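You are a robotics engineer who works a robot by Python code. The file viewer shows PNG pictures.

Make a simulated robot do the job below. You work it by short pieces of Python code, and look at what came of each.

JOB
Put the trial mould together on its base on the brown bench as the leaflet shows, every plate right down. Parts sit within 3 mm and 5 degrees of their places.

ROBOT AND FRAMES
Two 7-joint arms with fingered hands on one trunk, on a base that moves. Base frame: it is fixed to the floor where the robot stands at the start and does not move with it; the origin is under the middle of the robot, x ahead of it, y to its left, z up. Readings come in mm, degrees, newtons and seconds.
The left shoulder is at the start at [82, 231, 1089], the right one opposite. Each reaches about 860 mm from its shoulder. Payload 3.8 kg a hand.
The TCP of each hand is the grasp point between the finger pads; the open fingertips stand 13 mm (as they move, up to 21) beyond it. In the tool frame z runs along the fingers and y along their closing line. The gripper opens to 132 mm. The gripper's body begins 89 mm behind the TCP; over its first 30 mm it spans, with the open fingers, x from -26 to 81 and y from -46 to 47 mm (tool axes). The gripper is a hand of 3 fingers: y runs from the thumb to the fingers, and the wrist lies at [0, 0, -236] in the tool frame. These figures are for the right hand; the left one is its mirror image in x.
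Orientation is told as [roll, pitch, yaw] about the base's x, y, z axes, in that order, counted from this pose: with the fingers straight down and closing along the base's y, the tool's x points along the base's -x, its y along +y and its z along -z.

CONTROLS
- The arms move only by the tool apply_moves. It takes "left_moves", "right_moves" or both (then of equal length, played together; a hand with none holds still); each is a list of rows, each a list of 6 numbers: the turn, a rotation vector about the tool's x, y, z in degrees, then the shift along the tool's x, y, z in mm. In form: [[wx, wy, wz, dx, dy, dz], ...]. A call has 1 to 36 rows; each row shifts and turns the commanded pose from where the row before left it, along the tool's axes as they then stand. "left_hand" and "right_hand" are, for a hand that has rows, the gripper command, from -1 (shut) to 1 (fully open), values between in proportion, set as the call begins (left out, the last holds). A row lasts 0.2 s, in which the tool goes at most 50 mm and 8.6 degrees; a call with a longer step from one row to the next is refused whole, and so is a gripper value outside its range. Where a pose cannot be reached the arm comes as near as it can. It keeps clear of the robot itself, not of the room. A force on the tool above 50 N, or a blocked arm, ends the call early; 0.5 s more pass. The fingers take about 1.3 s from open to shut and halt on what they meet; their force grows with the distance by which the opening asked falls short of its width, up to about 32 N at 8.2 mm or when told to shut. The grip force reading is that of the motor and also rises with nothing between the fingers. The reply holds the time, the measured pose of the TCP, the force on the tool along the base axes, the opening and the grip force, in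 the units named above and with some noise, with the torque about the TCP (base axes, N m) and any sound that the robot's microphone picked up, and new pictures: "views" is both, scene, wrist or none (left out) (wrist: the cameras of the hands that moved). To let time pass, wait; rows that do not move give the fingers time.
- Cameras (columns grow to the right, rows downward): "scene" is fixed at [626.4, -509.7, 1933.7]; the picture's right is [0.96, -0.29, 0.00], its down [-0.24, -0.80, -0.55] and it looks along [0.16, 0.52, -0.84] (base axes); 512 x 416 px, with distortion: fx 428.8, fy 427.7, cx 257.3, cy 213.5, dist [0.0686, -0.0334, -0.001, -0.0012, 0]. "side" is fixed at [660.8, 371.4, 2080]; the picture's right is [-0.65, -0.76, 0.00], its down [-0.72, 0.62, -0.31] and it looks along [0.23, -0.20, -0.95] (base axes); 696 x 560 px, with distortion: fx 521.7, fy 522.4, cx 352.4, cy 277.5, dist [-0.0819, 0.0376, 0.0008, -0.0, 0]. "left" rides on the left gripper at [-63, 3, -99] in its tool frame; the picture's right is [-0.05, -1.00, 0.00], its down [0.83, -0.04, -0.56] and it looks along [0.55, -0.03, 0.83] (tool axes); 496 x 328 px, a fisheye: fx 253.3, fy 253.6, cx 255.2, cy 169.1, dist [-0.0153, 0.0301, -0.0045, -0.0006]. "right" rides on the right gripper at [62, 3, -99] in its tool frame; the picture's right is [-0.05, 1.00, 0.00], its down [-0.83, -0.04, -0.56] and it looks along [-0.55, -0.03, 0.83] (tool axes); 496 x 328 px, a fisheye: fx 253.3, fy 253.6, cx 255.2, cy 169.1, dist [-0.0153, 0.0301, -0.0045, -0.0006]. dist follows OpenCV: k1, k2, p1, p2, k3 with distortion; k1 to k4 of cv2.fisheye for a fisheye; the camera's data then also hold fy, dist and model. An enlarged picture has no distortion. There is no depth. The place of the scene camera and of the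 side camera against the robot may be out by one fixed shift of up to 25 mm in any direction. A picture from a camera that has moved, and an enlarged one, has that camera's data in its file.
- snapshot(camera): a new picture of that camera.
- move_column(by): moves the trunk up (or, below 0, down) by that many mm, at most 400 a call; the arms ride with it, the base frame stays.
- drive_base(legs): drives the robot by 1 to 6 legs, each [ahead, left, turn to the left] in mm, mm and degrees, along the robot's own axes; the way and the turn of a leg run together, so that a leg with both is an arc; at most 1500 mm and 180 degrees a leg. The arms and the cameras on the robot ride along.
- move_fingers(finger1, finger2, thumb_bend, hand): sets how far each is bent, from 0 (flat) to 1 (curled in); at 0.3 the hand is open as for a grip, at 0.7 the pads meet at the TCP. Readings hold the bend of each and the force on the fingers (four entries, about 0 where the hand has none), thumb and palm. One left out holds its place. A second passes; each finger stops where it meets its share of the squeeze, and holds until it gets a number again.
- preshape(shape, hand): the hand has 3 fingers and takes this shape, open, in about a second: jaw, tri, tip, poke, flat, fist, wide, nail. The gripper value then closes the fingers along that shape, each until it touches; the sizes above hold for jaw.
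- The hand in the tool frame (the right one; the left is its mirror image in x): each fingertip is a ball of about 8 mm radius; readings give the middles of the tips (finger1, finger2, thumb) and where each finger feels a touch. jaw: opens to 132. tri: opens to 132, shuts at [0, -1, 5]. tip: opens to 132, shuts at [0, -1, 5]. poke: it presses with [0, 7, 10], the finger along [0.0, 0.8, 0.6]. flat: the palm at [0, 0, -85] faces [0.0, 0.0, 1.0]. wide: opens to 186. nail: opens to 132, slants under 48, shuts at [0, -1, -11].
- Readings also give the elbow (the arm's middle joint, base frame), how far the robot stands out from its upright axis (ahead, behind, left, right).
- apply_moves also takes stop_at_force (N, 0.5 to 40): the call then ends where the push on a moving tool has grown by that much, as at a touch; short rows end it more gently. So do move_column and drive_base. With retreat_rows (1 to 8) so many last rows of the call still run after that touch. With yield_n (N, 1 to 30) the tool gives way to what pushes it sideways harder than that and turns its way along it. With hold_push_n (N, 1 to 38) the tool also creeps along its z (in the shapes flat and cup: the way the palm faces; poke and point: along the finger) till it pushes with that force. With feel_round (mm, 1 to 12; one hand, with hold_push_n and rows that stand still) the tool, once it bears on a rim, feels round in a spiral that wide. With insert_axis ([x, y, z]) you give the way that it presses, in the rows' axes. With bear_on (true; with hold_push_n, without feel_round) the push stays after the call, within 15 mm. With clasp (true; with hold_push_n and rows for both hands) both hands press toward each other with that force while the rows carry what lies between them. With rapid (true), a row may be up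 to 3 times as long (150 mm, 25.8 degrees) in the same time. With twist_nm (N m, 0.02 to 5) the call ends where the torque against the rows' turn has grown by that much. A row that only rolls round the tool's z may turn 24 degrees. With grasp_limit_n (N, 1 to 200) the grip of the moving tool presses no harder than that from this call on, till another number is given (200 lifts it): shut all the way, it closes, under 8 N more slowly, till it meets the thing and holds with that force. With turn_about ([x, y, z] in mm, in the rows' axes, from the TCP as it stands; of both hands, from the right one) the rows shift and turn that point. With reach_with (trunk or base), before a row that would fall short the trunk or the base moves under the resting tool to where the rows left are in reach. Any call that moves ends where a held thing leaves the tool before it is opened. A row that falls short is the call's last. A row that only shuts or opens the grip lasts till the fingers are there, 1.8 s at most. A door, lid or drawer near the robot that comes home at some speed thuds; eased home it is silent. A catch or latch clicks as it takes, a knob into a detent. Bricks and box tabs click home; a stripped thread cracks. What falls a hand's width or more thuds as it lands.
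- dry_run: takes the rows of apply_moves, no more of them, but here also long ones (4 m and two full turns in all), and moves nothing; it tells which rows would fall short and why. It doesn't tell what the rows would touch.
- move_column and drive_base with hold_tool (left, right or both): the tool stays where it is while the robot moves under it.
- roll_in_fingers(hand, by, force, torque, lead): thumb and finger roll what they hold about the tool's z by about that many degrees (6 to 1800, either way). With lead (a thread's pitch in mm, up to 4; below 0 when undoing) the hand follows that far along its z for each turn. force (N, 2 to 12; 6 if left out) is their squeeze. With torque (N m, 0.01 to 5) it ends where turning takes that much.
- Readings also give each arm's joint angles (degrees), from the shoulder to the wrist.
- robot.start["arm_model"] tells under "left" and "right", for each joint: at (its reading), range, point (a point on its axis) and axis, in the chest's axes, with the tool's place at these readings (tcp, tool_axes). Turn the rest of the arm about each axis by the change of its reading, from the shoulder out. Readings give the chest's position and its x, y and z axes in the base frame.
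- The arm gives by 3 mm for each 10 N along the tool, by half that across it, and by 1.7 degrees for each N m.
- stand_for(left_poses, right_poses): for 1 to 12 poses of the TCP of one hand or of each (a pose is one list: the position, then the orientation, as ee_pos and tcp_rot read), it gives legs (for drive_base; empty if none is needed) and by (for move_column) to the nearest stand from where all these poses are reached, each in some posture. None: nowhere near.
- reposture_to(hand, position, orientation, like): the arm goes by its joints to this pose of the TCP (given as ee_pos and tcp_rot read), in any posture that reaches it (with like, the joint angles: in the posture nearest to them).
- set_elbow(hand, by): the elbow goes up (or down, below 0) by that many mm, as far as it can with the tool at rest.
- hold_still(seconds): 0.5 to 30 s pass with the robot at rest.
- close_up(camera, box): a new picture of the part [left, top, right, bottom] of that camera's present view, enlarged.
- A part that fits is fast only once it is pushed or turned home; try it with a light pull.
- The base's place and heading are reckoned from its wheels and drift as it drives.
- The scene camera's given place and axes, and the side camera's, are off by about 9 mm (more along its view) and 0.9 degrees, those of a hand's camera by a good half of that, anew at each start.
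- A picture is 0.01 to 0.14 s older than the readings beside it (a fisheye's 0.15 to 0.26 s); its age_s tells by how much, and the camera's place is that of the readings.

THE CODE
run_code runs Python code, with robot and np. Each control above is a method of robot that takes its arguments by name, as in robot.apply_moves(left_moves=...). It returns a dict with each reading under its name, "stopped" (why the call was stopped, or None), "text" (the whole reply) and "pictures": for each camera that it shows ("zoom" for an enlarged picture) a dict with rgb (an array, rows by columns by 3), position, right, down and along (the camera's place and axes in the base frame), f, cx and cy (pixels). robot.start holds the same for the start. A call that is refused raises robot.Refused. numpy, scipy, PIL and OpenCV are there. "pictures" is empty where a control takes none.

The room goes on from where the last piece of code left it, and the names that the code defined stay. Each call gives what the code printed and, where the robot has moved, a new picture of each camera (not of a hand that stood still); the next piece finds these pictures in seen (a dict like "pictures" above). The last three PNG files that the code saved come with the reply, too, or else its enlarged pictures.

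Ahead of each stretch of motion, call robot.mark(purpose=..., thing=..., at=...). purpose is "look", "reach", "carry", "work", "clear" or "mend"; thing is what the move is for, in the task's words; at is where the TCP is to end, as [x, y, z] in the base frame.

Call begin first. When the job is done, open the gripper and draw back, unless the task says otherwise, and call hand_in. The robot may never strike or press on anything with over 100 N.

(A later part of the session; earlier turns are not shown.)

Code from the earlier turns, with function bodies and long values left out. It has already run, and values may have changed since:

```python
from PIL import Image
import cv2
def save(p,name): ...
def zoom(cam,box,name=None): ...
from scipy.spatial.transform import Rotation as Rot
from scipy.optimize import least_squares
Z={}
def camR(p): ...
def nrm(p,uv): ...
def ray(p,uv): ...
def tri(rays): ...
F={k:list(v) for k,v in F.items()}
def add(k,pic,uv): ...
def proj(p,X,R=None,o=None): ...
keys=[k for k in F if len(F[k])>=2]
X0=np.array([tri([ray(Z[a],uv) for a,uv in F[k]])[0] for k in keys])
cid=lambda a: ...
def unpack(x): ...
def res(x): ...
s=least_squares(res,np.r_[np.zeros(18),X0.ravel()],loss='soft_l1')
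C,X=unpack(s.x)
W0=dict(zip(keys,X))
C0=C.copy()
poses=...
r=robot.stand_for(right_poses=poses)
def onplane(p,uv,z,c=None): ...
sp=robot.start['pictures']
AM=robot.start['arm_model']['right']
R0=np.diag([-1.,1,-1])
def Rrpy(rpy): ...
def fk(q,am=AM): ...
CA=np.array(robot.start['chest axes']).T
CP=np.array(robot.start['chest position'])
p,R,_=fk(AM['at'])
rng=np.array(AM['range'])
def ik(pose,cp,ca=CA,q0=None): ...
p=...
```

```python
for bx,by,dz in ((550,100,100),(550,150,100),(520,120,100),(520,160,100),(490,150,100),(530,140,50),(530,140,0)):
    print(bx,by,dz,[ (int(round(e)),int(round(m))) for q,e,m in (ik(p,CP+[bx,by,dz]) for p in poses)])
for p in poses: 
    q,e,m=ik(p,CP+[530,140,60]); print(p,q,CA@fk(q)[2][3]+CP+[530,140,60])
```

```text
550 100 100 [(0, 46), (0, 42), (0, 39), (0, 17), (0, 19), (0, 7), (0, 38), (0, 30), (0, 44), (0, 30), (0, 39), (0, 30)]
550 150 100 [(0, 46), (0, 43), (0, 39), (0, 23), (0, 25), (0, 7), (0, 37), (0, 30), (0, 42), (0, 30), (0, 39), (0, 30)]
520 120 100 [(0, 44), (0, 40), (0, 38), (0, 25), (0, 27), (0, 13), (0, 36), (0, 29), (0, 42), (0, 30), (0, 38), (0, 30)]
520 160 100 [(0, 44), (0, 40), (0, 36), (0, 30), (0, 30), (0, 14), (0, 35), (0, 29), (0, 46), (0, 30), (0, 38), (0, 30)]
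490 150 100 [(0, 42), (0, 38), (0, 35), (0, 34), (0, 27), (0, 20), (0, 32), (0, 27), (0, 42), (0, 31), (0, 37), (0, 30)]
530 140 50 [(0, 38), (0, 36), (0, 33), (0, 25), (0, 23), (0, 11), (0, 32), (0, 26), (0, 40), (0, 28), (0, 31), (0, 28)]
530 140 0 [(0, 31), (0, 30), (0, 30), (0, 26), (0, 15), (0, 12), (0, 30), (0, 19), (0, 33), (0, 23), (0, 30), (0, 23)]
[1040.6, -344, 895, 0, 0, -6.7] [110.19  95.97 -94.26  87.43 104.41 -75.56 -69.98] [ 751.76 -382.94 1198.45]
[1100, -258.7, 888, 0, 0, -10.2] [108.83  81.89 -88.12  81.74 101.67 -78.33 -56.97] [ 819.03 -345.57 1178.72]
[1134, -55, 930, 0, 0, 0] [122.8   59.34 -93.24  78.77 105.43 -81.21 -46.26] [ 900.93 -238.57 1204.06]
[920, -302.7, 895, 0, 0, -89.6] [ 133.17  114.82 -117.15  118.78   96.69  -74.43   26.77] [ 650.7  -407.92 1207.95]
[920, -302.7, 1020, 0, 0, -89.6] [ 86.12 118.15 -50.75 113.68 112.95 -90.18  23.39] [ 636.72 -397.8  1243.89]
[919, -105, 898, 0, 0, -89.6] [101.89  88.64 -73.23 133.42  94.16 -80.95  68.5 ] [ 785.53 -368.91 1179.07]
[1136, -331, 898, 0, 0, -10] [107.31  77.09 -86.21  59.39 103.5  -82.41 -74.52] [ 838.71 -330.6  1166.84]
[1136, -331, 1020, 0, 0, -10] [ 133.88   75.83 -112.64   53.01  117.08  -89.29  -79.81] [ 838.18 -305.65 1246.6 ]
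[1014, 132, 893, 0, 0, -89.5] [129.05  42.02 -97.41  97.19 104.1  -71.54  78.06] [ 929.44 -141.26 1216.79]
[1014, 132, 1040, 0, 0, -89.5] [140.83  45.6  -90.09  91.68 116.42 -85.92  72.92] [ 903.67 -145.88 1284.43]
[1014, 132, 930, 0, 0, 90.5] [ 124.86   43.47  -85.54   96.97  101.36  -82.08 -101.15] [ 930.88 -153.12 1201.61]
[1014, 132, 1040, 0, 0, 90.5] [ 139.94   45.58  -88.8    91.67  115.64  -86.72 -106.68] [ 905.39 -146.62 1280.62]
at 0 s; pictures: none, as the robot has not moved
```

```python
robot.mark(purpose='reach',thing='black plate of the trial mould',at=[891,-95,1250])
r=robot.drive_base(legs=[[520,140,0]]); print(r['text'])
r=robot.move_column(by=80); print(r['text']); last=r
```

```text
time: 3.2
left_ee_pos: [916.4, 307.4, 1227.2]
left_tcp_rot: [0.0, 0.0, 1.0]
left_contact_force: [0.3, 0.5, -0.1]
left_wrist_torque: [0.01, -0.03, 0.01]
left_gripper_width: 131.9
left_grip_force: 0.1
left_shape: jaw
left_bend: [0.3, 0.3, 0.3]
left_finger forces: [0.0, 0.0, 0.0, 0.0, 0.1, 0.0]
left_fingertips: [[-11.7, 73.8, 6.1], [12.4, 74.3, 5.0], [-1.0, -75.4, 3.6]]
left_joint angles: [167.2, 66.2, -91.4, 84.1, -45.6, 115.2, -29.9]
left_elbow: [766.0, 522.2, 1315.9]
right_ee_pos: [885.8, -91.7, 1170.4]
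right_tcp_rot: [0.1, 0.0, 0.8]
right_contact_force: [0.5, -1.0, -0.8]
right_wrist_torque: [-0.03, -0.02, 0.01]
right_gripper_width: 131.9
right_grip_force: 0.0
right_shape: jaw
right_bend: [0.3, 0.3, 0.3]
right_finger forces: [0.0, 0.0, 0.0, 0.0, 0.1, 0.0]
right_fingertips: [[12.6, 73.9, 5.0], [-11.9, 73.6, 5.1], [0.2, -75.4, 3.7]]
right_joint angles: [158.6, 83.6, -82.1, 104.1, 132.4, -115.2, -26.5]
right_elbow: [753.7, -314.8, 1262.7]
trunk travel left (down, up): [-368.0, 114.0]
robot x, y, heading: [510.4, 140.5, 1.1]
stands out: [494.0, 280.0, 448.0, 526.0]
chest position: [555.4, 139.6, 1066.9]
chest axes: [[0.8873, 0.0123, -0.4611], [-0.0139, 0.9999, 0.0], [0.461, 0.0065, 0.8874]]
time: 4.7
left_ee_pos: [921.4, 307.8, 1304.4]
left_tcp_rot: [0.0, 0.3, 0.9]
left_contact_force: [0.3, -0.2, 0.0]
left_wrist_torque: [-0.01, -0.01, 0.03]
left_gripper_width: 131.9
left_grip_force: 0.0
left_shape: jaw
left_bend: [0.3, 0.3, 0.3]
left_finger forces: [0.0, 0.0, 0.0, 0.0, 0.0, 0.0]
left_fingertips: [[-11.7, 73.8, 6.1], [12.4, 74.3, 5.0], [-1.0, -75.4, 3.6]]
left_joint angles: [148.3, 62.3, -85.6, 79.2, -49.7, 115.2, -33.6]
left_elbow: [751.8, 508.9, 1398.8]
right_ee_pos: [887.9, -90.8, 1246.9]
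right_tcp_rot: [0.1, 0.3, 0.9]
right_contact_force: [-0.2, 0.8, -0.1]
right_wrist_torque: [0.0, 0.02, 0.0]
right_gripper_width: 131.9
right_grip_force: 0.0
right_shape: jaw
right_bend: [0.3, 0.3, 0.3]
right_finger forces: [0.0, 0.1, 0.0, 0.1, 0.0, 0.0]
right_fingertips: [[12.6, 73.9, 5.0], [-11.9, 73.6, 5.1], [0.2, -75.4, 3.7]]
right_joint angles: [135.9, 79.0, -73.2, 99.8, 127.8, -115.0, -29.7]
right_elbow: [742.2, -310.4, 1341.4]
trunk travel left (down, up): [-448.0, 34.0]
robot x, y, heading: [510.8, 142.1, 0.7]
stands out: [498.0, 280.0, 438.0, 519.0]
chest position: [524.4, 140.6, 1152.0]
chest axes: [[0.9619, 0.0134, -0.2731], [-0.0139, 0.9999, 0.0001], [0.2731, 0.0037, 0.962]]
at 5 s; pictures: scene, right, left, side
```

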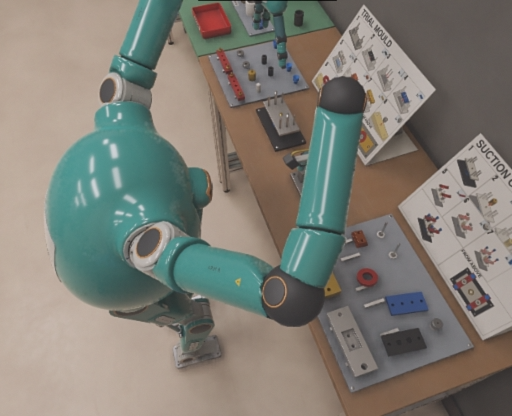

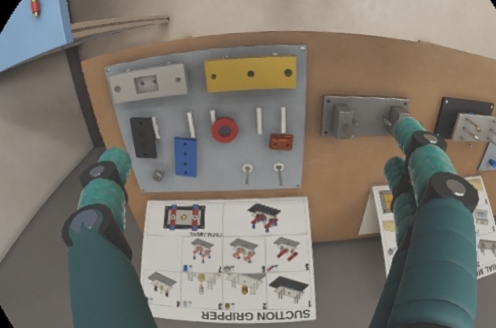

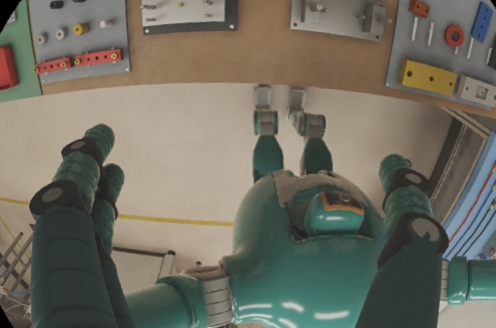

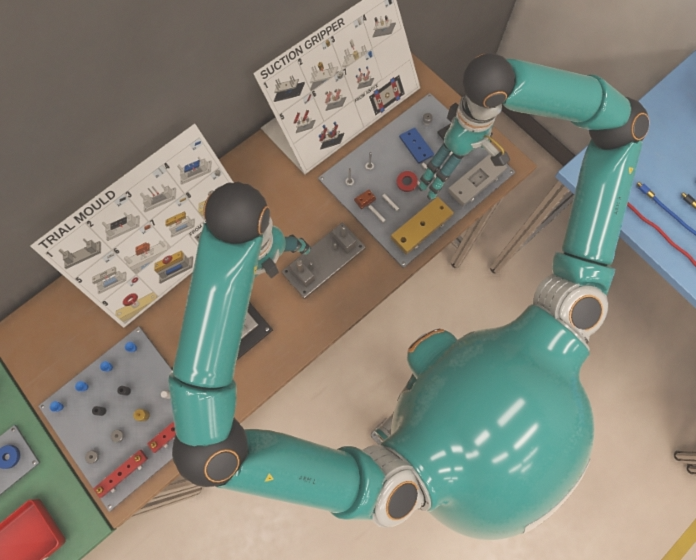

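```python
for i in range(5):
    r=robot.snapshot(camera='right'); p=r['pictures']['right']; print(list(r.keys()) if i==0 else '',p['position'],np.array2string(p['along'],precision=4),np.array2string(p['right'],precision=4),p['age_s'])
print(r['text'])
print(repr(last['right_ee_pos']),repr(last['right_joint angles']),repr(last['right_tcp_rot']))
Z['r1a']=zoom('right',[110,95,245,200],'a.png')
Z['r1b']=zoom('right',[200,95,310,200],'b.png')
Z['r1c']=zoom('right',[315,75,415,160],'c.png')
for k in ('r1a','r1b','r1c'): print({a:b for a,b in Z[k].items() if a!='rgb'})
```

```text
['stopped', 'text', 'taken', 'pictures'] [ 827.4  -89.2 1347.3] [ 0.551  -0.0199 -0.8343] [0.038  0.9993 0.0013] 0.191
 [ 827.4  -89.2 1347.3] [ 0.551  -0.0199 -0.8343] [0.038  0.9993 0.0013] 0.191
 [ 827.4  -89.2 1347.3] [ 0.551  -0.0199 -0.8343] [0.038  0.9993 0.0013] 0.191
 [ 827.4  -89.2 1347.3] [ 0.551  -0.0199 -0.8343] [0.038  0.9993 0.0013] 0.191
 [ 827.4  -89.2 1347.3] [ 0.551  -0.0199 -0.8343] [0.038  0.9993 0.0013] 0.191
taken
[887.9, -90.8, 1246.9] [135.9, 79.0, -73.2, 99.8, 127.8, -115.0, -29.7] [0.1, 0.3, 0.9]
{'position': array([ 827.4,  -89.2, 1347.3]), 'right': array([0.04, 1.  , 0.  ]), 'down': array([ 0.83, -0.03,  0.55]), 'along': array([ 0.55, -0.02, -0.83]), 'f': 788.5, 'cx': 527.6, 'cy': 327.7, 'age_s': 0.191}
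{'position': array([ 827.4,  -89.2, 1347.3]), 'right': array([0.04, 1.  , 0.  ]), 'down': array([ 0.83, -0.03,  0.55]), 'along': array([ 0.55, -0.02, -0.83]), 'f': 1090.3, 'cx': 248.6, 'cy': 346.9, 'age_s': 0.191}
{'position': array([ 827.4,  -89.2, 1347.3]), 'right': array([0.04, 1.  , 0.  ]), 'down': array([ 0.83, -0.03,  0.55]), 'along': array([ 0.55, -0.02, -0.83]), 'f': 929.6, 'cx': -224.2, 'cy': 476.5, 'age_s': 0.191}
at 5 s; pictures: a.png, b.png, c.png
```

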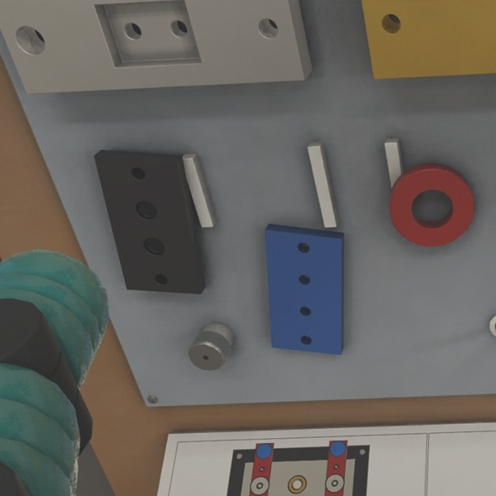

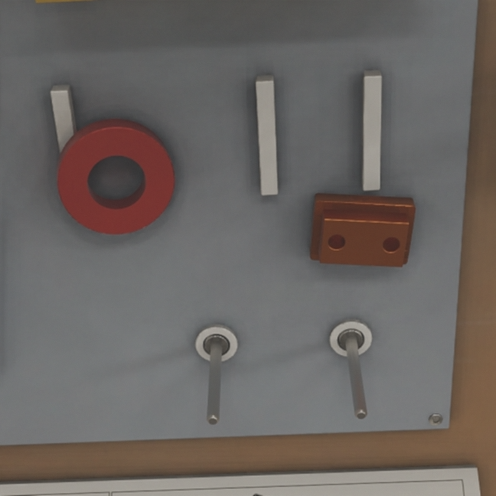

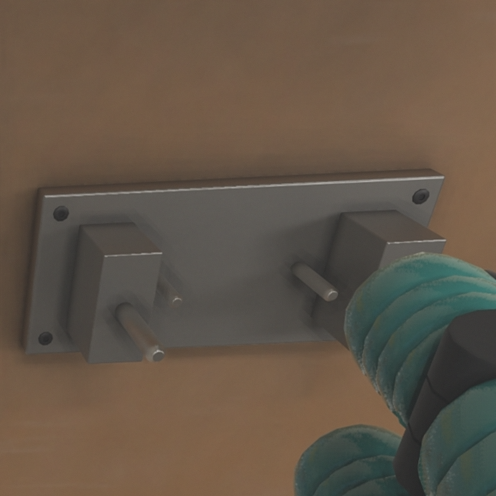

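```python
def fkw(r):
    p,R,_=fk(r['right_joint angles']); ca=np.array(r['chest axes']).T
    return ca@p+np.array(r['chest position']),ca@R
def rpy(R): return Rot.from_matrix(R@R0).as_euler('xyz',degrees=True)
for i in range(2):
    r=robot.hold_still(seconds=0.5); p=robot.snapshot(camera='right')['pictures']['right']
    R=Rrpy(r['right_tcp_rot']); f=fkw(r)
    print(r['right_ee_pos'],r['right_tcp_rot'],f[0],rpy(f[1]),'cam',p['position'],R.T@(p['position']-np.array(r['right_ee_pos'])),r['chest position'],r['robot x, y, heading'])
    print(np.array2string((R.T@camR(p)).T,precision=4))
last=r
r=robot.start;p=r['pictures']['right'];R=Rrpy(r['right_tcp_rot']);print(R.T@(p['position']-np.array(r['right_ee_pos'])),np.array2string((R.T@camR(p)).T,precision=4))
```

```text
[887.3, -90.3, 1248.3] [0.2, 0.1, 0.7] [ 888.13  -91.01 1248.62] [0.08 0.1  0.86] cam [ 825.9  -89.2 1347.6] [ 61.56   2.2  -99.19] [524.1, 139.4, 1152.0] [510.8, 142.1, 0.7]
[[-0.0498  0.9988  0.0029]
 [-0.8304 -0.0398 -0.5557]
 [-0.5549 -0.0301  0.8314]]
[886.9, -90.3, 1248.6] [0.2, 0.1, 0.7] [ 887.78  -90.85 1249.27] [ 0.09 -0.01  0.89] cam [ 825.4  -89.2 1347.9] [ 61.66   2.2  -99.19] [523.9, 139.4, 1152.0] [510.8, 142.1, 0.7]
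[[-0.0499  0.9988  0.0029]
 [-0.8301 -0.0398 -0.5561]
 [-0.5553 -0.0301  0.8311]]
[ 62.71   4.06 -98.09] [[-0.051   0.9987  0.0025]
 [-0.8309 -0.0411 -0.555 ]
 [-0.5541 -0.0303  0.8319]]
at 6 s; pictures: scene, side
```

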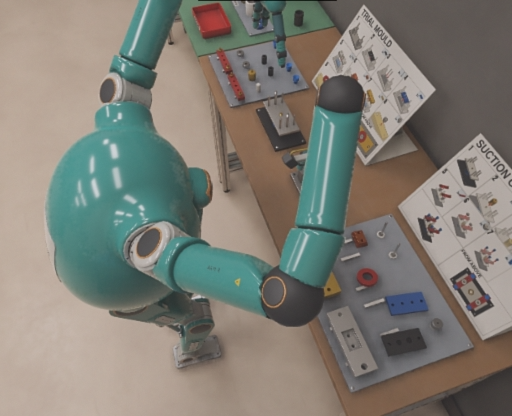

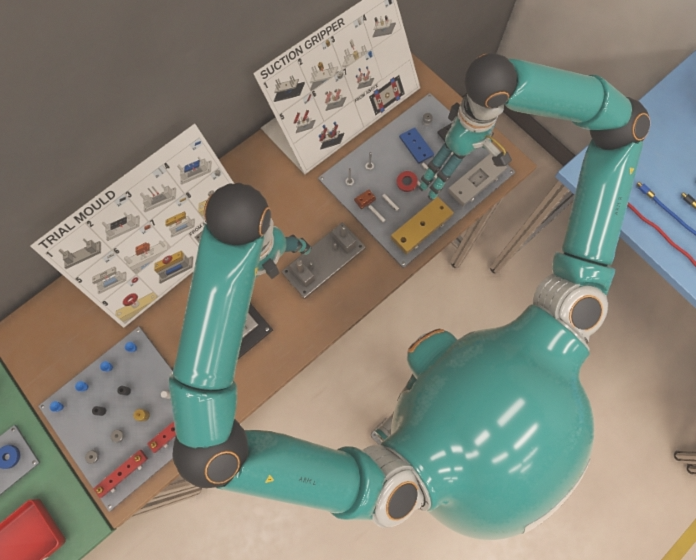

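```python
from scipy import ndimage as ndi
MOUNT=np.r_[C0[2,:3]*0,0,0,0.]   # correction in camera frame: rotvec deg, shift mm
FIX={'side':C0[0].copy(),'scene':C0[1].copy()}
def cpose(p,mount=None,fix=None):
    R=camR(p);o=np.array(p['position'],float)
    if p['cam']=='right':
        m=MOUNT if mount is None else mount
        return R@Rot.from_rotvec(np.radians(m[:3])).as_matrix(),o+R@m[3:]
    c=(FIX if fix is None else fix)[p['cam']]
    return Rot.from_rotvec(np.radians(c[:3])).as_matrix()@R,o+c[3:]
for k,p in Z.items(): p['cam']={'s':'side','c':'scene','r':'right'}[k[0]]
_z=zoom
def zoom(cam,box,name=None):
    p=_z(cam,box,name);p['cam']=cam;return p
def snap(cam='right'):
    p=robot.snapshot(camera=cam)['pictures'][cam];p['cam']=cam;return p
def P2(p,X):
    R,o=cpose(p);q=(np.atleast_2d(X)-o)@R
    if p.get('dist') is None:
        uv=np.c_[p['f']*q[:,0]/q[:,2]+p['cx'],p['f']*q[:,1]/q[:,2]+p['cy']]
    else:
        K=np.array([[p['f'],0,p['cx']],[0,p['fy'],p['cy']],[0,0,1.]])
        if p['model']=='fisheye': uv=cv2.fisheye.projectPoints(q[None].copy(),np.zeros(3),np.zeros(3),K,np.array(p['dist']))[0].reshape(-1,2)
        else: uv=cv2.projectPoints(q.copy(),np.zeros(3),np.zeros(3),K,np.array(p['dist']))[0].reshape(-1,2)
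    return uv if np.ndim(X)>1 else uv[0]
def wray(p,uv):
    R,o=cpose(p);d=R@nrm(p,uv);return o,d/np.linalg.norm(d)
def onz(p,uv,z):
    o,d=wray(p,uv);return o+d*(z-o[2])/d[2]
def topview(p,c,half,res=0.1,B=None):
    n=int(half/res);g=np.arange(-n,n+1)*res;B=np.eye(3) if B is None else B
    a,b=np.meshgrid(g,g)   # col -> -y, row -> -x
    X=np.array(c)+(-b.ravel())[:,None]*B[:,0]+(-a.ravel())[:,None]*B[:,1]
    uv=P2(p,X).reshape(2*n+1,2*n+1,2).astype('float32')
    return cv2.remap(np.asarray(p['rgb']).astype('uint8'),uv[...,0],uv[...,1],cv2.INTER_CUBIC,borderMode=cv2.BORDER_REPLICATE),n
def circ(p,c,r,search=2.0,dr=0.6,B=None,res=None):
    res=res or max(0.05,r/60);B=np.eye(3) if B is None else B
    im,n=topview(p,c,r+dr+search+1.5,res,B)
    R_,o=cpose(p);pix=np.linalg.norm(np.array(c)-o)/p['f']
    g=ndi.gaussian_filter(im.astype('float32'),(max(1,.7*pix/res),)*2+(0,))
    gy,gx=np.gradient(g,axis=(0,1))
    th=np.linspace(0,2*np.pi,72,endpoint=False);cs,sn=np.cos(th),np.sin(th)
    def rad(x,y):
        sh=x.shape;x=x.reshape(-1,72).astype('float32');y=y.reshape(-1,72).astype('float32')
        a=cv2.remap(gx,x,y,cv2.INTER_LINEAR);b=cv2.remap(gy,x,y,cv2.INTER_LINEAR)
        return np.linalg.norm(a*cs[None,:,None]+b*sn[None,:,None],axis=2).reshape(sh)
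    def best(c0,r0,S,D,ns,nd):
        s=np.linspace(-S,S,ns)/res;d=np.linspace(-D,D,nd)/res
        A,Bb,Rr=[v.ravel() for v in np.meshgrid(c0[0]+s,c0[1]+s,r0+d)]
        sc=np.sqrt(rad(A[:,None]+Rr[:,None]*cs,Bb[:,None]+Rr[:,None]*sn)).mean(1);i=sc.argmax()
        return (A[i],Bb[i]),Rr[i],sc[i]
    c1,r1,sc=best((n,n),r/res,search,dr,41,9)
    c1,r1,sc=best(c1,r1,search/15,max(dr/4,.05),13,9)
    X=np.array(c)-(c1[1]-n)*res*B[:,0]-(c1[0]-n)*res*B[:,1]
    vis=cv2.resize(np.clip(im*min(2.5,150/max(im.mean(),1)),0,255).astype('uint8'),(170,170),interpolation=cv2.INTER_AREA);k=170/im.shape[0]
    for t in th[::4]: cv2.circle(vis,(int(round(((c1[0]+.5)*k-.5+r1*k*np.cos(t))*8)),int(round(((c1[1]+.5)*k-.5+r1*k*np.sin(t))*8))),6,(0,255,0),-1,cv2.LINE_AA,3)
    return dict(X=X,r=r1*res,uv=P2(p,X),sc=sc,vis=vis)
def sheet(ims,name,cols=6):
    ims=list(ims);h,w=ims[0].shape[:2]
    while len(ims)%cols: ims.append(np.zeros_like(ims[0]))
    Image.fromarray(np.vstack([np.hstack(ims[i:i+cols]) for i in range(0,len(ims),cols)])).save(name)
def label(im,t):
    im=im.copy();cv2.putText(im,t,(2,12),cv2.FONT_HERSHEY_SIMPLEX,.42,(255,255,0),1,cv2.LINE_AA);return im
for k,pic,uv in (('g_big','r1a',(31,40)),('g_small','r1a',(268,28)),('y_small','r1a',(391,23)),('bk1','r1a',(138,173)),('bk4','r1a',(161,279)),('bl1','r1a',(304,247)),('bl4','r1a',(306,340)),('bush','r1a',(206,357)),('tray_fr','r1a',(152,399)),('pin1_top','r1b',(361,414)),('pin2_top','r1b',(213,420)),('ins_h1','r1b',(391,244)),('tray_fl','r1b',(435,418)),('bh_nr','r1c',(62,213)),('bh_fr','r1c',(46,338)),('bh_nl','r1c',(420,196)),('thin_top','r1c',(156,355)),('sp1_top','r1c',(332,295)),('sp2_top','r1c',(178,299))):
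    X=onz(Z[pic],uv,W0[k][2]);print(k,X,X-W0[k])
```

```text
g_big [ 923.11 -362.88  902.38] [2.44 5.01 0.  ]
g_small [ 921.83 -232.58  902.42] [2.   5.04 0.  ]
y_small [ 921.02 -165.21  906.11] [1.67 5.17 0.  ]
bk1 [1005.5  -334.25  891.74] [2.06 5.53 0.  ]
bk4 [1079.99 -342.11  891.83] [2.1  6.47 0.  ]
bl1 [1064.43 -245.48  883.03] [1.81 6.59 0.  ]
bl4 [1138.52 -258.57  882.87] [1.69 6.85 0.  ]
bush [1137.86 -324.12  901.04] [1.56 7.24 0.  ]
tray_fr [1193.13 -389.11  875.32] [2.31 8.35 0.  ]
pin1_top [1135.58  -47.95  940.53] [1.34 6.94 0.  ]
pin2_top [1136.36 -117.1   940.57] [1.66 6.84 0.  ]
ins_h1 [1071.67  -31.02  893.8 ] [1.23 6.26 0.  ]
tray_fl [1189.24   -1.18  875.35] [0.37 6.81 0.  ]
bh_nr [981.17  50.69 880.86] [0.61 7.19 0.  ]
bh_fr [1050.34   51.02  880.89] [0.85 7.61 0.  ]
bh_nl [979.4  229.16 880.88] [0.26 7.69 0.  ]
thin_top [1017.25   73.87  971.5 ] [2.25 7.26 0.  ]
sp1_top [1015.18  177.78  917.29] [1.33 7.89 0.  ]
sp2_top [1014.38  102.52  917.29] [-0.1   7.64  0.  ]
at 6 s; pictures: none, as the robot has not moved
```

```python
RAD=dict(g_big=7.3,g_small=5.2,y_small=5.2,y_big=7.3,y_mid=6.5,bk1=3.7,bk4=3.7,bk2=6,bk3=6,bl1=3.6,bl2=3.4,bl3=3.4,bl4=3.6,ins_h1=3.6,ins_h2=3.6,bush=12,bh_nl=4,bh_nr=4,bh_fr=4,thin_top=3,thick_top=4.7,sp1_top=2,sp2_top=2,pin1_top=1.7,pin2_top=1.7,pin1_bot=10.3,pin2_bot=10.3)
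OBS=[]  # (picture, feature, uv, sigma_mm)
def inside(p,X,m=8):
    uv=P2(p,X);h,w=p['rgb'].shape[:2];R,o=cpose(p)
    return (np.array(X)-o)@R[:,2]>0 and m<uv[0]<w-m and m<uv[1]<h-m
vis=[];cand=[]
for k,r_ in RAD.items():
    for a,uv in F[k]:
        if a[0]=='r': continue
        c=circ(Z[a],onz(Z[a],uv,W0[k][2]),r_,search=1.2,dr=.9); cand.append((Z[a],k,c)); vis.append(label(c['vis'],f"{k} {a[0]} {c['r']:.2f}"))
sheet(vis,'a.png',9)
sh=lambda X:X+np.array([1.5,5+(X[0]-900)*.009+ (X[1]+300)*.002,0])
vis=[];cand2=[]
for k,r_ in RAD.items():
    for a in ('r1a','r1b','r1c'):
        if inside(Z[a],sh(W0[k]),15) and k!='thick_top':
            c=circ(Z[a],sh(W0[k]),r_,search=2,dr=.9); cand2.append((Z[a],k,c)); vis.append(label(c['vis'],f"{k} {a} {c['r']:.2f}"))
sheet(vis,'b.png',8)
```

```text
at 6 s; pictures: a.png, b.png
```

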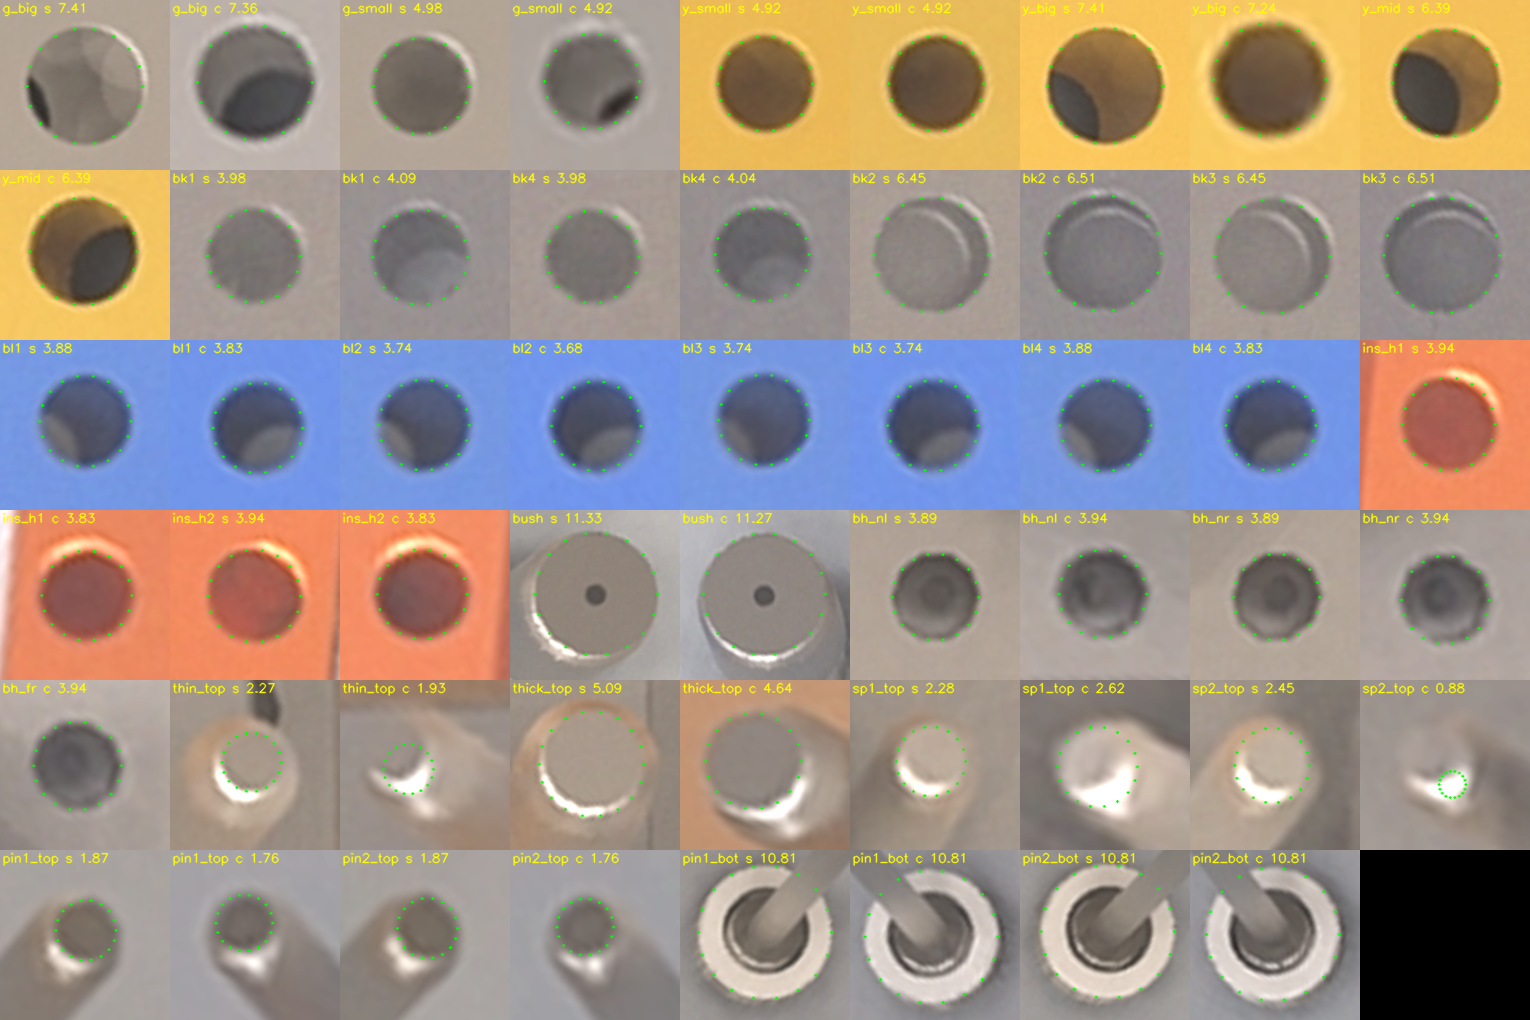

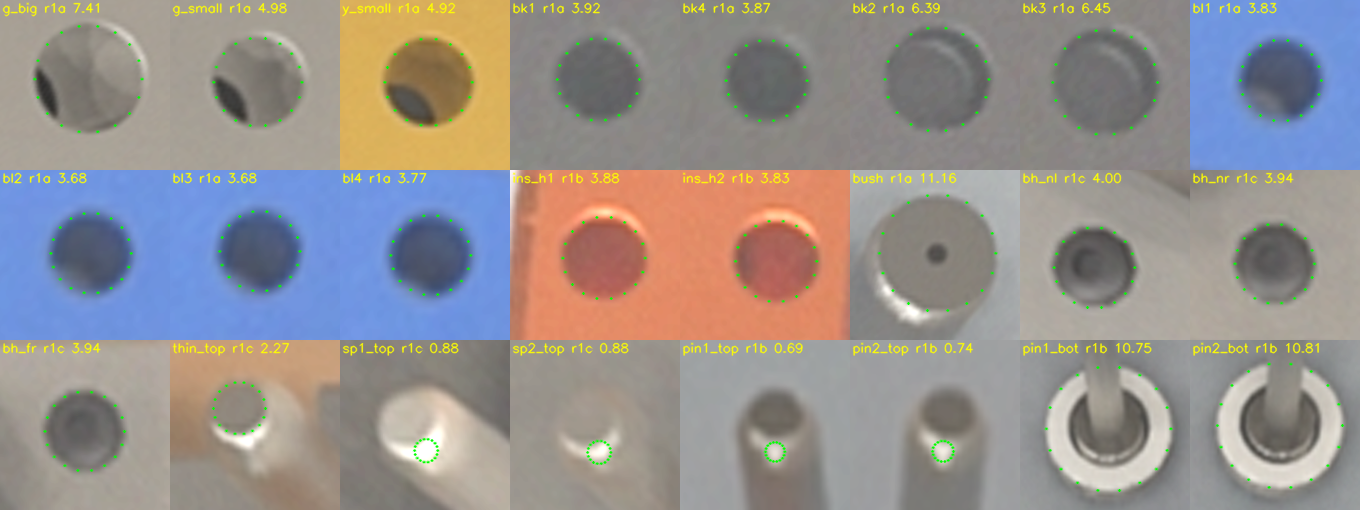

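```python
OBS=[(p,k,c['uv'],0.1) for p,k,c in cand+cand2 if not k.endswith('_top')]
for k in ('thin_top','thick_top','sp1_top','sp2_top','pin1_top','pin2_top','ris1_a','ris2_a','ris2_b','tray_c','tray_nr','tray_fr','tray_fl','bar1','bar4'):
    for a,uv in F[k]:
        if a[0]!='r': OBS.append((Z[a],k,np.array(uv,float),0.5))
for p,k,c in cand:
    if k in('pin1_top','pin2_top','thick_top'): OBS.append((p,k,c['uv'],0.2))
for k,a,uv in (('tray_fr','r1a',(152,399)),('tray_fl','r1b',(435,418))): OBS.append((Z[a],k,np.array(uv,float),.5))
W={k:sh(v) for k,v in W0.items()}
LEVEL=[['tray_c','tray_nr','tray_fr','tray_fl'],['bh_nl','bh_nr','bh_fr','bh_fl'],['y_big','y_mid','y_small'],['g_big','g_small'],['pin1_top','pin2_top'],['sp1_top','sp2_top'],['thin_top','thick_top'],['bl1','bl2','bl3','bl4'],['pin1_bot','pin2_bot']]
ZPRI={}
def BA(show=True):
    global MOUNT
    from collections import Counter
    cnt=Counter(k for _,k,_,_ in OBS);ks=[k for k in cnt if cnt[k]>=2];ob=[o for o in OBS if o[1] in ks]
    ki={k:i for i,k in enumerate(ks)}
    sid=lambda p:tuple(np.round(np.r_[p['position'],p['along']*100],2))
    sids=sorted({sid(p) for p,*_ in ob if p['cam']=='right'});si={s:i for i,s in enumerate(sids)};ns=len(sids)
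    Rn=np.array([camR(p) for p,*_ in ob]);on=np.array([p['position'] for p,*_ in ob],float)
    d=np.array([nrm(p,uv) for p,k,uv,s in ob]);d/=np.linalg.norm(d,axis=1)[:,None]
    e1=np.cross(d,[0,1,0]);e1/=np.linalg.norm(e1,axis=1)[:,None];e2=np.cross(d,e1)
    sg=np.array([o[3] for o in ob]);pi=np.array([ki[o[1]] for o in ob])
    hand=np.array([p['cam']=='right' for p,*_ in ob]);ci=np.array([2+si[sid(p)] if p['cam']=='right' else ('side','scene').index(p['cam']) for p,*_ in ob])
    def un(x): return x[:6],x[6:6+6*(2+ns)].reshape(-1,6),x[6+6*(2+ns):].reshape(-1,3)
    def f(x,raw=False):
        m,Cc,X=un(x);Rc=Rot.from_rotvec(np.radians(Cc[:,:3])).as_matrix()[ci]
        R=Rc@Rn;o=on+Cc[ci,3:]
        o[hand]+=R[hand]@m[3:];R[hand]=R[hand]@Rot.from_rotvec(np.radians(m[:3])).as_matrix()
        q=np.einsum('nij,ni->nj',R,X[pi]-o);e=np.c_[(q*e1).sum(1),(q*e2).sum(1)]
        if raw: return e
        out=[(e/sg[:,None]).ravel(),m[:3]/.35,m[3:]/3,(Cc[:2,:3]/1).ravel(),(Cc[:2,3:]/20).ravel(),(Cc[0,3:]-Cc[1,3:])/9,(Cc[2:,:3]/.07).ravel(),(Cc[2:,3:]/.3).ravel()]
        for g in LEVEL:
            g=[k for k in g if k in ki]; out.append([(X[ki[k],2]-X[ki[g[0]],2])/(.3 if 'tray' in k or 'top' in k else .1) for k in g[1:]])
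        out.append([(X[ki[k],2]-z)/s for k,(z,s) in ZPRI.items() if k in ki])
        return np.concatenate(out)
    x0=np.r_[MOUNT,FIX['side'],FIX['scene'],np.zeros(6*ns),np.ravel([W[k] for k in ks])]
    s=least_squares(f,x0,loss='soft_l1',f_scale=2,x_scale='jac',max_nfev=40);m,Cc,X=un(s.x)
    MOUNT=m.copy();FIX['side']=Cc[0].copy();FIX['scene']=Cc[1].copy()
    for k in ks: W[k]=X[ki[k]].copy()
    cov=np.linalg.pinv(s.jac.T@s.jac);e=np.linalg.norm(f(s.x,True),axis=1)
    if show:
        print('mount',m,'sd',np.sqrt(np.diag(cov)[:6]));print('shots',Cc[2:]);print('rms',np.sqrt(np.mean(e[sg<.25]**2)),'worst',[(ob[i][1],ob[i][0]['cam'],round(e[i],2)) for i in np.argsort(-e/sg)[:4]])
BA()
for k in W: print(k,W[k])

from scipy.spatial.transform import Slerp
from scipy.interpolate import PchipInterpolator
def cur(r=None):
    r=r or last; return np.array(r['right_ee_pos'],float),Rrpy(r['right_tcp_rot'])
def yawnow(): return last['right_tcp_rot'][2]
def rows_from(poses,p0,R_0):
    rows=[]
    for p,R in poses:
        rows.append(list(np.degrees(Rot.from_matrix(R_0.T@R).as_rotvec()))+list(R_0.T@(p-p0)));p0,R_0=p,R
    return [[float(v) for v in r] for r in rows]
def plan(wps,step=40,turn=8,start=None,ease=True):
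    """wps: [x,y,z,roll,pitch,yaw] waypoints -> rows on a smooth path"""
    p0,R_0=start or cur();a0=rpy(R_0)
    Q=np.array([np.r_[p0,a0]]+[np.array(w,float) for w in wps]);Q[:,5]=Q[:,5]
    while Q[1,5]-Q[0,5]>181: Q[0,5]+=360
    while Q[1,5]-Q[0,5]<-181: Q[0,5]-=360
    cost=lambda D:np.maximum(np.linalg.norm(D[:,:3],axis=1)/step,np.linalg.norm(D[:,3:],axis=1)/turn)
    t=np.r_[0,np.cumsum(np.maximum(cost(np.diff(Q,axis=0)),1e-3))]
    S=PchipInterpolator(t,Q)(np.linspace(0,t[-1],400));u=np.r_[0,np.cumsum(cost(np.diff(S,axis=0)))]
    n=max(1,int(np.ceil(u[-1])));w=np.ones(n)
    if ease and n>=3: w=np.r_[.5,np.ones(n-1),.5]
    s=np.cumsum(w)/w.sum()*u[-1];T=np.array([np.interp(s,u,S[:,i]) for i in range(6)]).T
    return rows_from([(q[:3],Rrpy(q[3:])) for q in T],p0,R_0)
def brief(r):
    print('t',r['time'],'pos',r['right_ee_pos'],'rot',r['right_tcp_rot'],'F',r['right_contact_force'],'T',r['right_wrist_torque'],'w',r['right_gripper_width'],'g',r['right_grip_force'],'ff',r['right_finger forces'],'stopped',r['stopped'])
    known=('time','left_','right_','trunk travel','robot x','stands out','chest')
    for l in r['text'].split('\n'):
        if not l.startswith(known): print('   >',l)
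def do(rows,**kw):
    global last
    last=robot.apply_moves(right_moves=rows,**kw);brief(last);return last
def go(wps,step=40,turn=8,ease=True,**kw): return do(plan(wps,step,turn,ease=ease),**kw)
rows=plan([[1000,-290,1060,0,0,-6.3]]);print(len(rows));print(robot.dry_run(right_moves=rows)['text'])
```

```text
mount [-0.43 -0.11 -0.21  0.18  0.2   0.1 ] sd [0.17 0.18 0.25 2.94 2.94 2.95]
shots [[-0.01 -0.01  0.    0.    0.    0.  ]]
rms 0.06191539420262863 worst [('thick_top', 'scene', np.float64(0.33)), ('thin_top', 'scene', np.float64(0.77)), ('pin1_top', 'scene', np.float64(0.76)), ('thick_top', 'scene', np.float64(0.64))]
thick_top [1015.69  200.83  977.93]
thin_top [1017.14   70.1   977.78]
sp1_top [1015.79  172.97  922.54]
sp2_top [1016.77   98.39  922.54]
bh_nl [980.65 223.98 886.52]
bh_nr [982.99  47.08 886.52]
ris1_a [986.97 213.65 928.18]
ris2_a [989.16  83.86 928.46]
ris2_b [989.56  57.73 928.21]
pin1_top [1136.67  -49.36  946.82]
pin2_top [1137.57 -118.11  946.83]
pin1_bot [1136.27  -49.21  883.14]
pin2_bot [1137.12 -117.95  883.17]
ins_h1 [1072.98  -32.68  899.59]
ins_h2 [1070.67  -58.11  899.64]
ring [1036.78 -156.65  890.1 ]
y_mid [ 923.06 -101.17  911.9 ]
y_small [ 923.9  -165.96  911.9 ]
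y_big [922.12 -36.17 911.93]
g_small [ 924.52 -232.53  908.33]
g_big [ 926.25 -362.14  908.36]
bl1 [1066.58 -245.91  889.39]
bl2 [1090.74 -250.07  889.4 ]
bl3 [1115.89 -254.4   889.38]
bl4 [1140.04 -258.53  889.38]
bk1 [1007.96 -333.25  898.29]
bk2 [1032.38 -335.95  898.19]
bk3 [1057.75 -338.75  898.09]
bk4 [1082.07 -341.4   898.23]
bush [1140.16 -324.17  907.41]
tray_c [883.3   -6.8  880.81]
bar1 [996.46 -41.64 889.62]
bar4 [ 998.54 -226.39  888.74]
tray_nr [ 883.43 -394.61  875.34]
tray_fr [1195.94 -389.25  880.78]
tray_fl [1190.72   -2.57  880.81]
bh_fr [1051.69   47.92  886.52]
9
every row is in reach
right fingertips at the last pose, as now bent (base frame): [[996.0, -216.0, 1057.0], [1020.0, -219.0, 1057.0], [992.0, -366.0, 1058.0]]
at 6 s; pictures: scene, side
```

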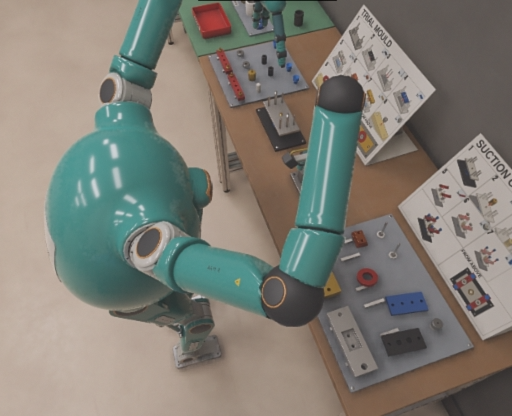

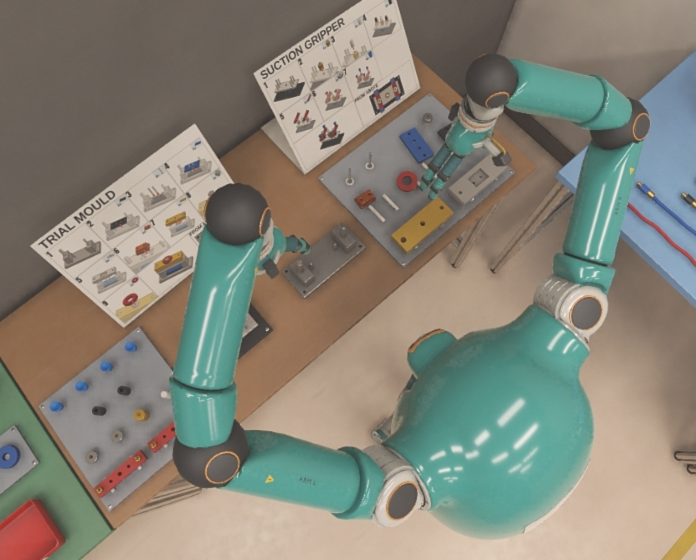

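```python
gw=lambda w:2*w/132-1
robot.mark(purpose='reach',thing='black plate',at=[1055,-338,908])
go([[1020,-305,1060,0,0,-6.3],[1052,-338,975,0,0,-6.3]],right_hand=gw(76))
print(last['right_fingertips'])
def look(X,half=41,name=None,cam='right'):
    s=snap(cam);uv=P2(s,X) if np.ndim(X)==1 else None;h,w=s['rgb'].shape[:2]
    if uv is None:
        U=P2(s,np.array(X));lo=U.min(0)-half;hi=U.max(0)+half
    else: lo=uv-half;hi=uv+half
    return zoom(cam,[max(0,lo[0]),max(0,lo[1]),min(w,hi[0]),min(h,hi[1])],name)
p=look([W['bk1'],W['bk4']],70,'a.png')
```

```text
t 8.6 pos [1051.9, -339.2, 976.6] rot [0.1, 0.0, -6.3] F [0.3, -0.5, 0.0] T [0.04, 0.0, 0.0] w 75.7 g 0.0 ff [0.0, 0.2, 0.0, 0.0, 0.0, 0.1] stopped None
   > right joints allow a turn about the tool's z of: [250.0, -90.0]
[[12.1, 46.1, 5.0], [-12.0, 46.5, 4.5], [0.3, -47.1, 4.4]]
at 9 s; pictures: scene, right, side, a.png
```

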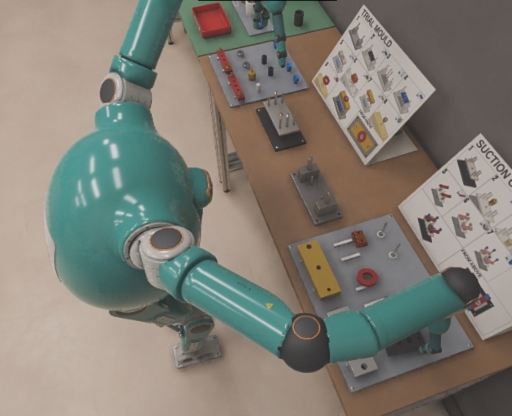

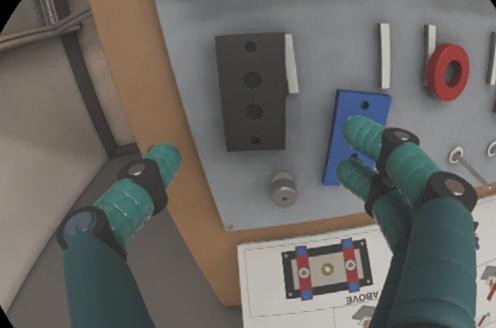

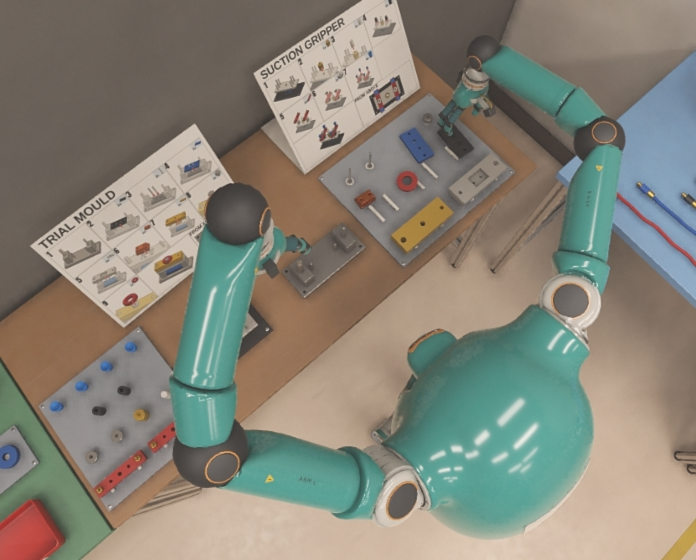

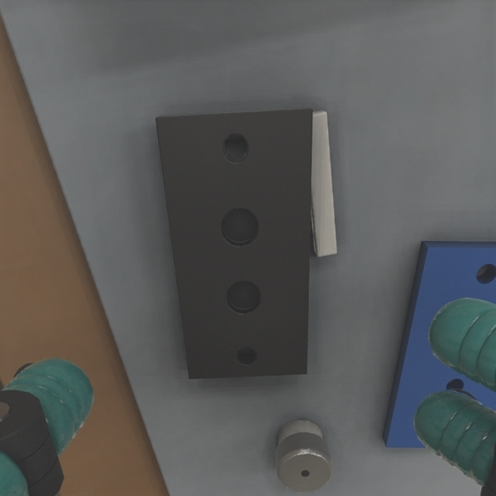

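```python
RAD.update(g_big=7.4,g_small=4.95,y_small=4.95,y_big=7.4,y_mid=6.4,bk1=4,bk4=4,bk2=6.45,bk3=6.45,bl1=3.85,bl2=3.72,bl3=3.72,bl4=3.85,ins_h1=3.88,ins_h2=3.88,bush=11.25,bh_nl=3.94,bh_nr=3.94,bh_fr=3.94,bh_fl=3.94,pin1_bot=10.8,pin2_bot=10.8)
import io,contextlib
def meas(keys,name='a.png',search=2.5,dr=.3,cam='right',pts=None,rad=None):
    out={};vis=[];s=snap(cam)
    for k in keys:
        X=(pts or W)[k];r_=(rad or RAD)[k]
        if not inside(s,X,4): print(k,'out of view');continue
        p=look(X,41,cam=cam);c=circ(p,X,r_,search=search,dr=dr);c['p']=p;out[k]=c
        vis.append(label(c['vis'],f"{k} {c['r']:.2f}"));print(k,c['X'],'d',c['X']-X,'r',round(c['r'],2),'sc',round(c['sc'],2))
    if vis: sheet(vis,name,min(6,len(vis)))
    return out
def keep(m,ks=None,s=.1):
    for k in ks or m: OBS.append((m[k]['p'],k,m[k]['uv'],s))
def grid(p,c,half,name,res=.15,stepmm=10,gain=1.,B=None):
    im,n=topview(p,c,half,res,B);im=np.clip(im*gain,0,255).astype('uint8').copy()
    for i in range(-int(half//stepmm),int(half//stepmm)+1):
        q=int(round(n-i*stepmm/res));
        for j in range(-int(half//stepmm),int(half//stepmm)+1):
            cv2.drawMarker(im,(q,int(round(n-j*stepmm/res))),(0,255,0),cv2.MARKER_CROSS,6,1)
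        cv2.putText(im,f"{i*stepmm}",(q-8,12),0,.4,(255,255,0),1);cv2.putText(im,f"{i*stepmm}",(2,q+4),0,.4,(255,255,0),1)
    if name: Image.fromarray(im).save(name)
    return im
def Rz(a): return Rot.from_euler('z',a,degrees=True).as_matrix()
pb=p
m=meas(['bk1','bk2','bk3','bk4','bl1','bush','pin2_bot'])
keep(m,['bk1','bk2','bk3','bk4','bl1','bush']);BA()
def pose2(a,b):
    d=W[b]-W[a];return (W[a]+W[b])/2,np.degrees(np.arctan2(d[1],d[0])),np.linalg.norm(d)
print(pose2('bk1','bk4'),pose2('bl1','bl4'),W['tray_fr'],W['bar4'])
c,a,_=pose2('bk1','bk4');grid(pb,c,60,'b.png',gain=1.6,B=Rz(a));grid(pb,c-[0,0,9.5],60,'c.png',gain=1.6,B=Rz(a));
```

```text
bk1 [1010.63 -335.92  898.29] d [ 2.67 -2.67  0.  ] r 3.92 sc 1.47
bk2 [1034.41 -338.62  898.19] d [ 2.03 -2.67  0.  ] r 6.3 sc 2.59
bk3 [1059.05 -341.42  898.09] d [ 1.31 -2.67  0.  ] r 6.26 sc 2.74
bk4 [1082.72 -344.07  898.23] d [ 0.65 -2.67  0.  ] r 3.85 sc 1.8
bl1 [1069.05 -244.29  889.39] d [2.47 1.62 0.  ] r 3.49 sc 0.67
bush [1138.58 -326.84  907.41] d [-1.58 -2.67  0.  ] r 10.88 sc 1.92
pin2_bot [1138.19 -120.5   883.17] d [ 1.07 -2.56  0.  ] r 10.43 sc 1.57
mount [-0.73 -0.19 -0.24 -0.11 -0.13  0.32] sd [0.16 0.13 0.16 2.88 2.87 2.92]
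shots [[ 0.1   0.07 -0.01  0.02 -0.03 -0.07]
 [-0.15 -0.08  0.01 -0.02  0.04  0.06]]
rms 0.6244595876393932 worst [('bl1', 'right', np.float64(5.2)), ('bush', 'right', np.float64(0.72)), ('bk4', 'right', np.float64(0.2)), ('bl1', 'scene', np.float64(0.18))]
(array([1049.7 , -341.42,  891.82]), np.float64(-6.3459585258673705), np.float64(75.59861900563243)) (array([1108.87, -254.97,  883.29]), np.float64(-9.870004271072682), np.float64(75.69987820875821)) [1203.08 -394.25  874.32] [1002.57 -228.75  882.18]
at 9 s; pictures: a.png, b.png, c.png
```

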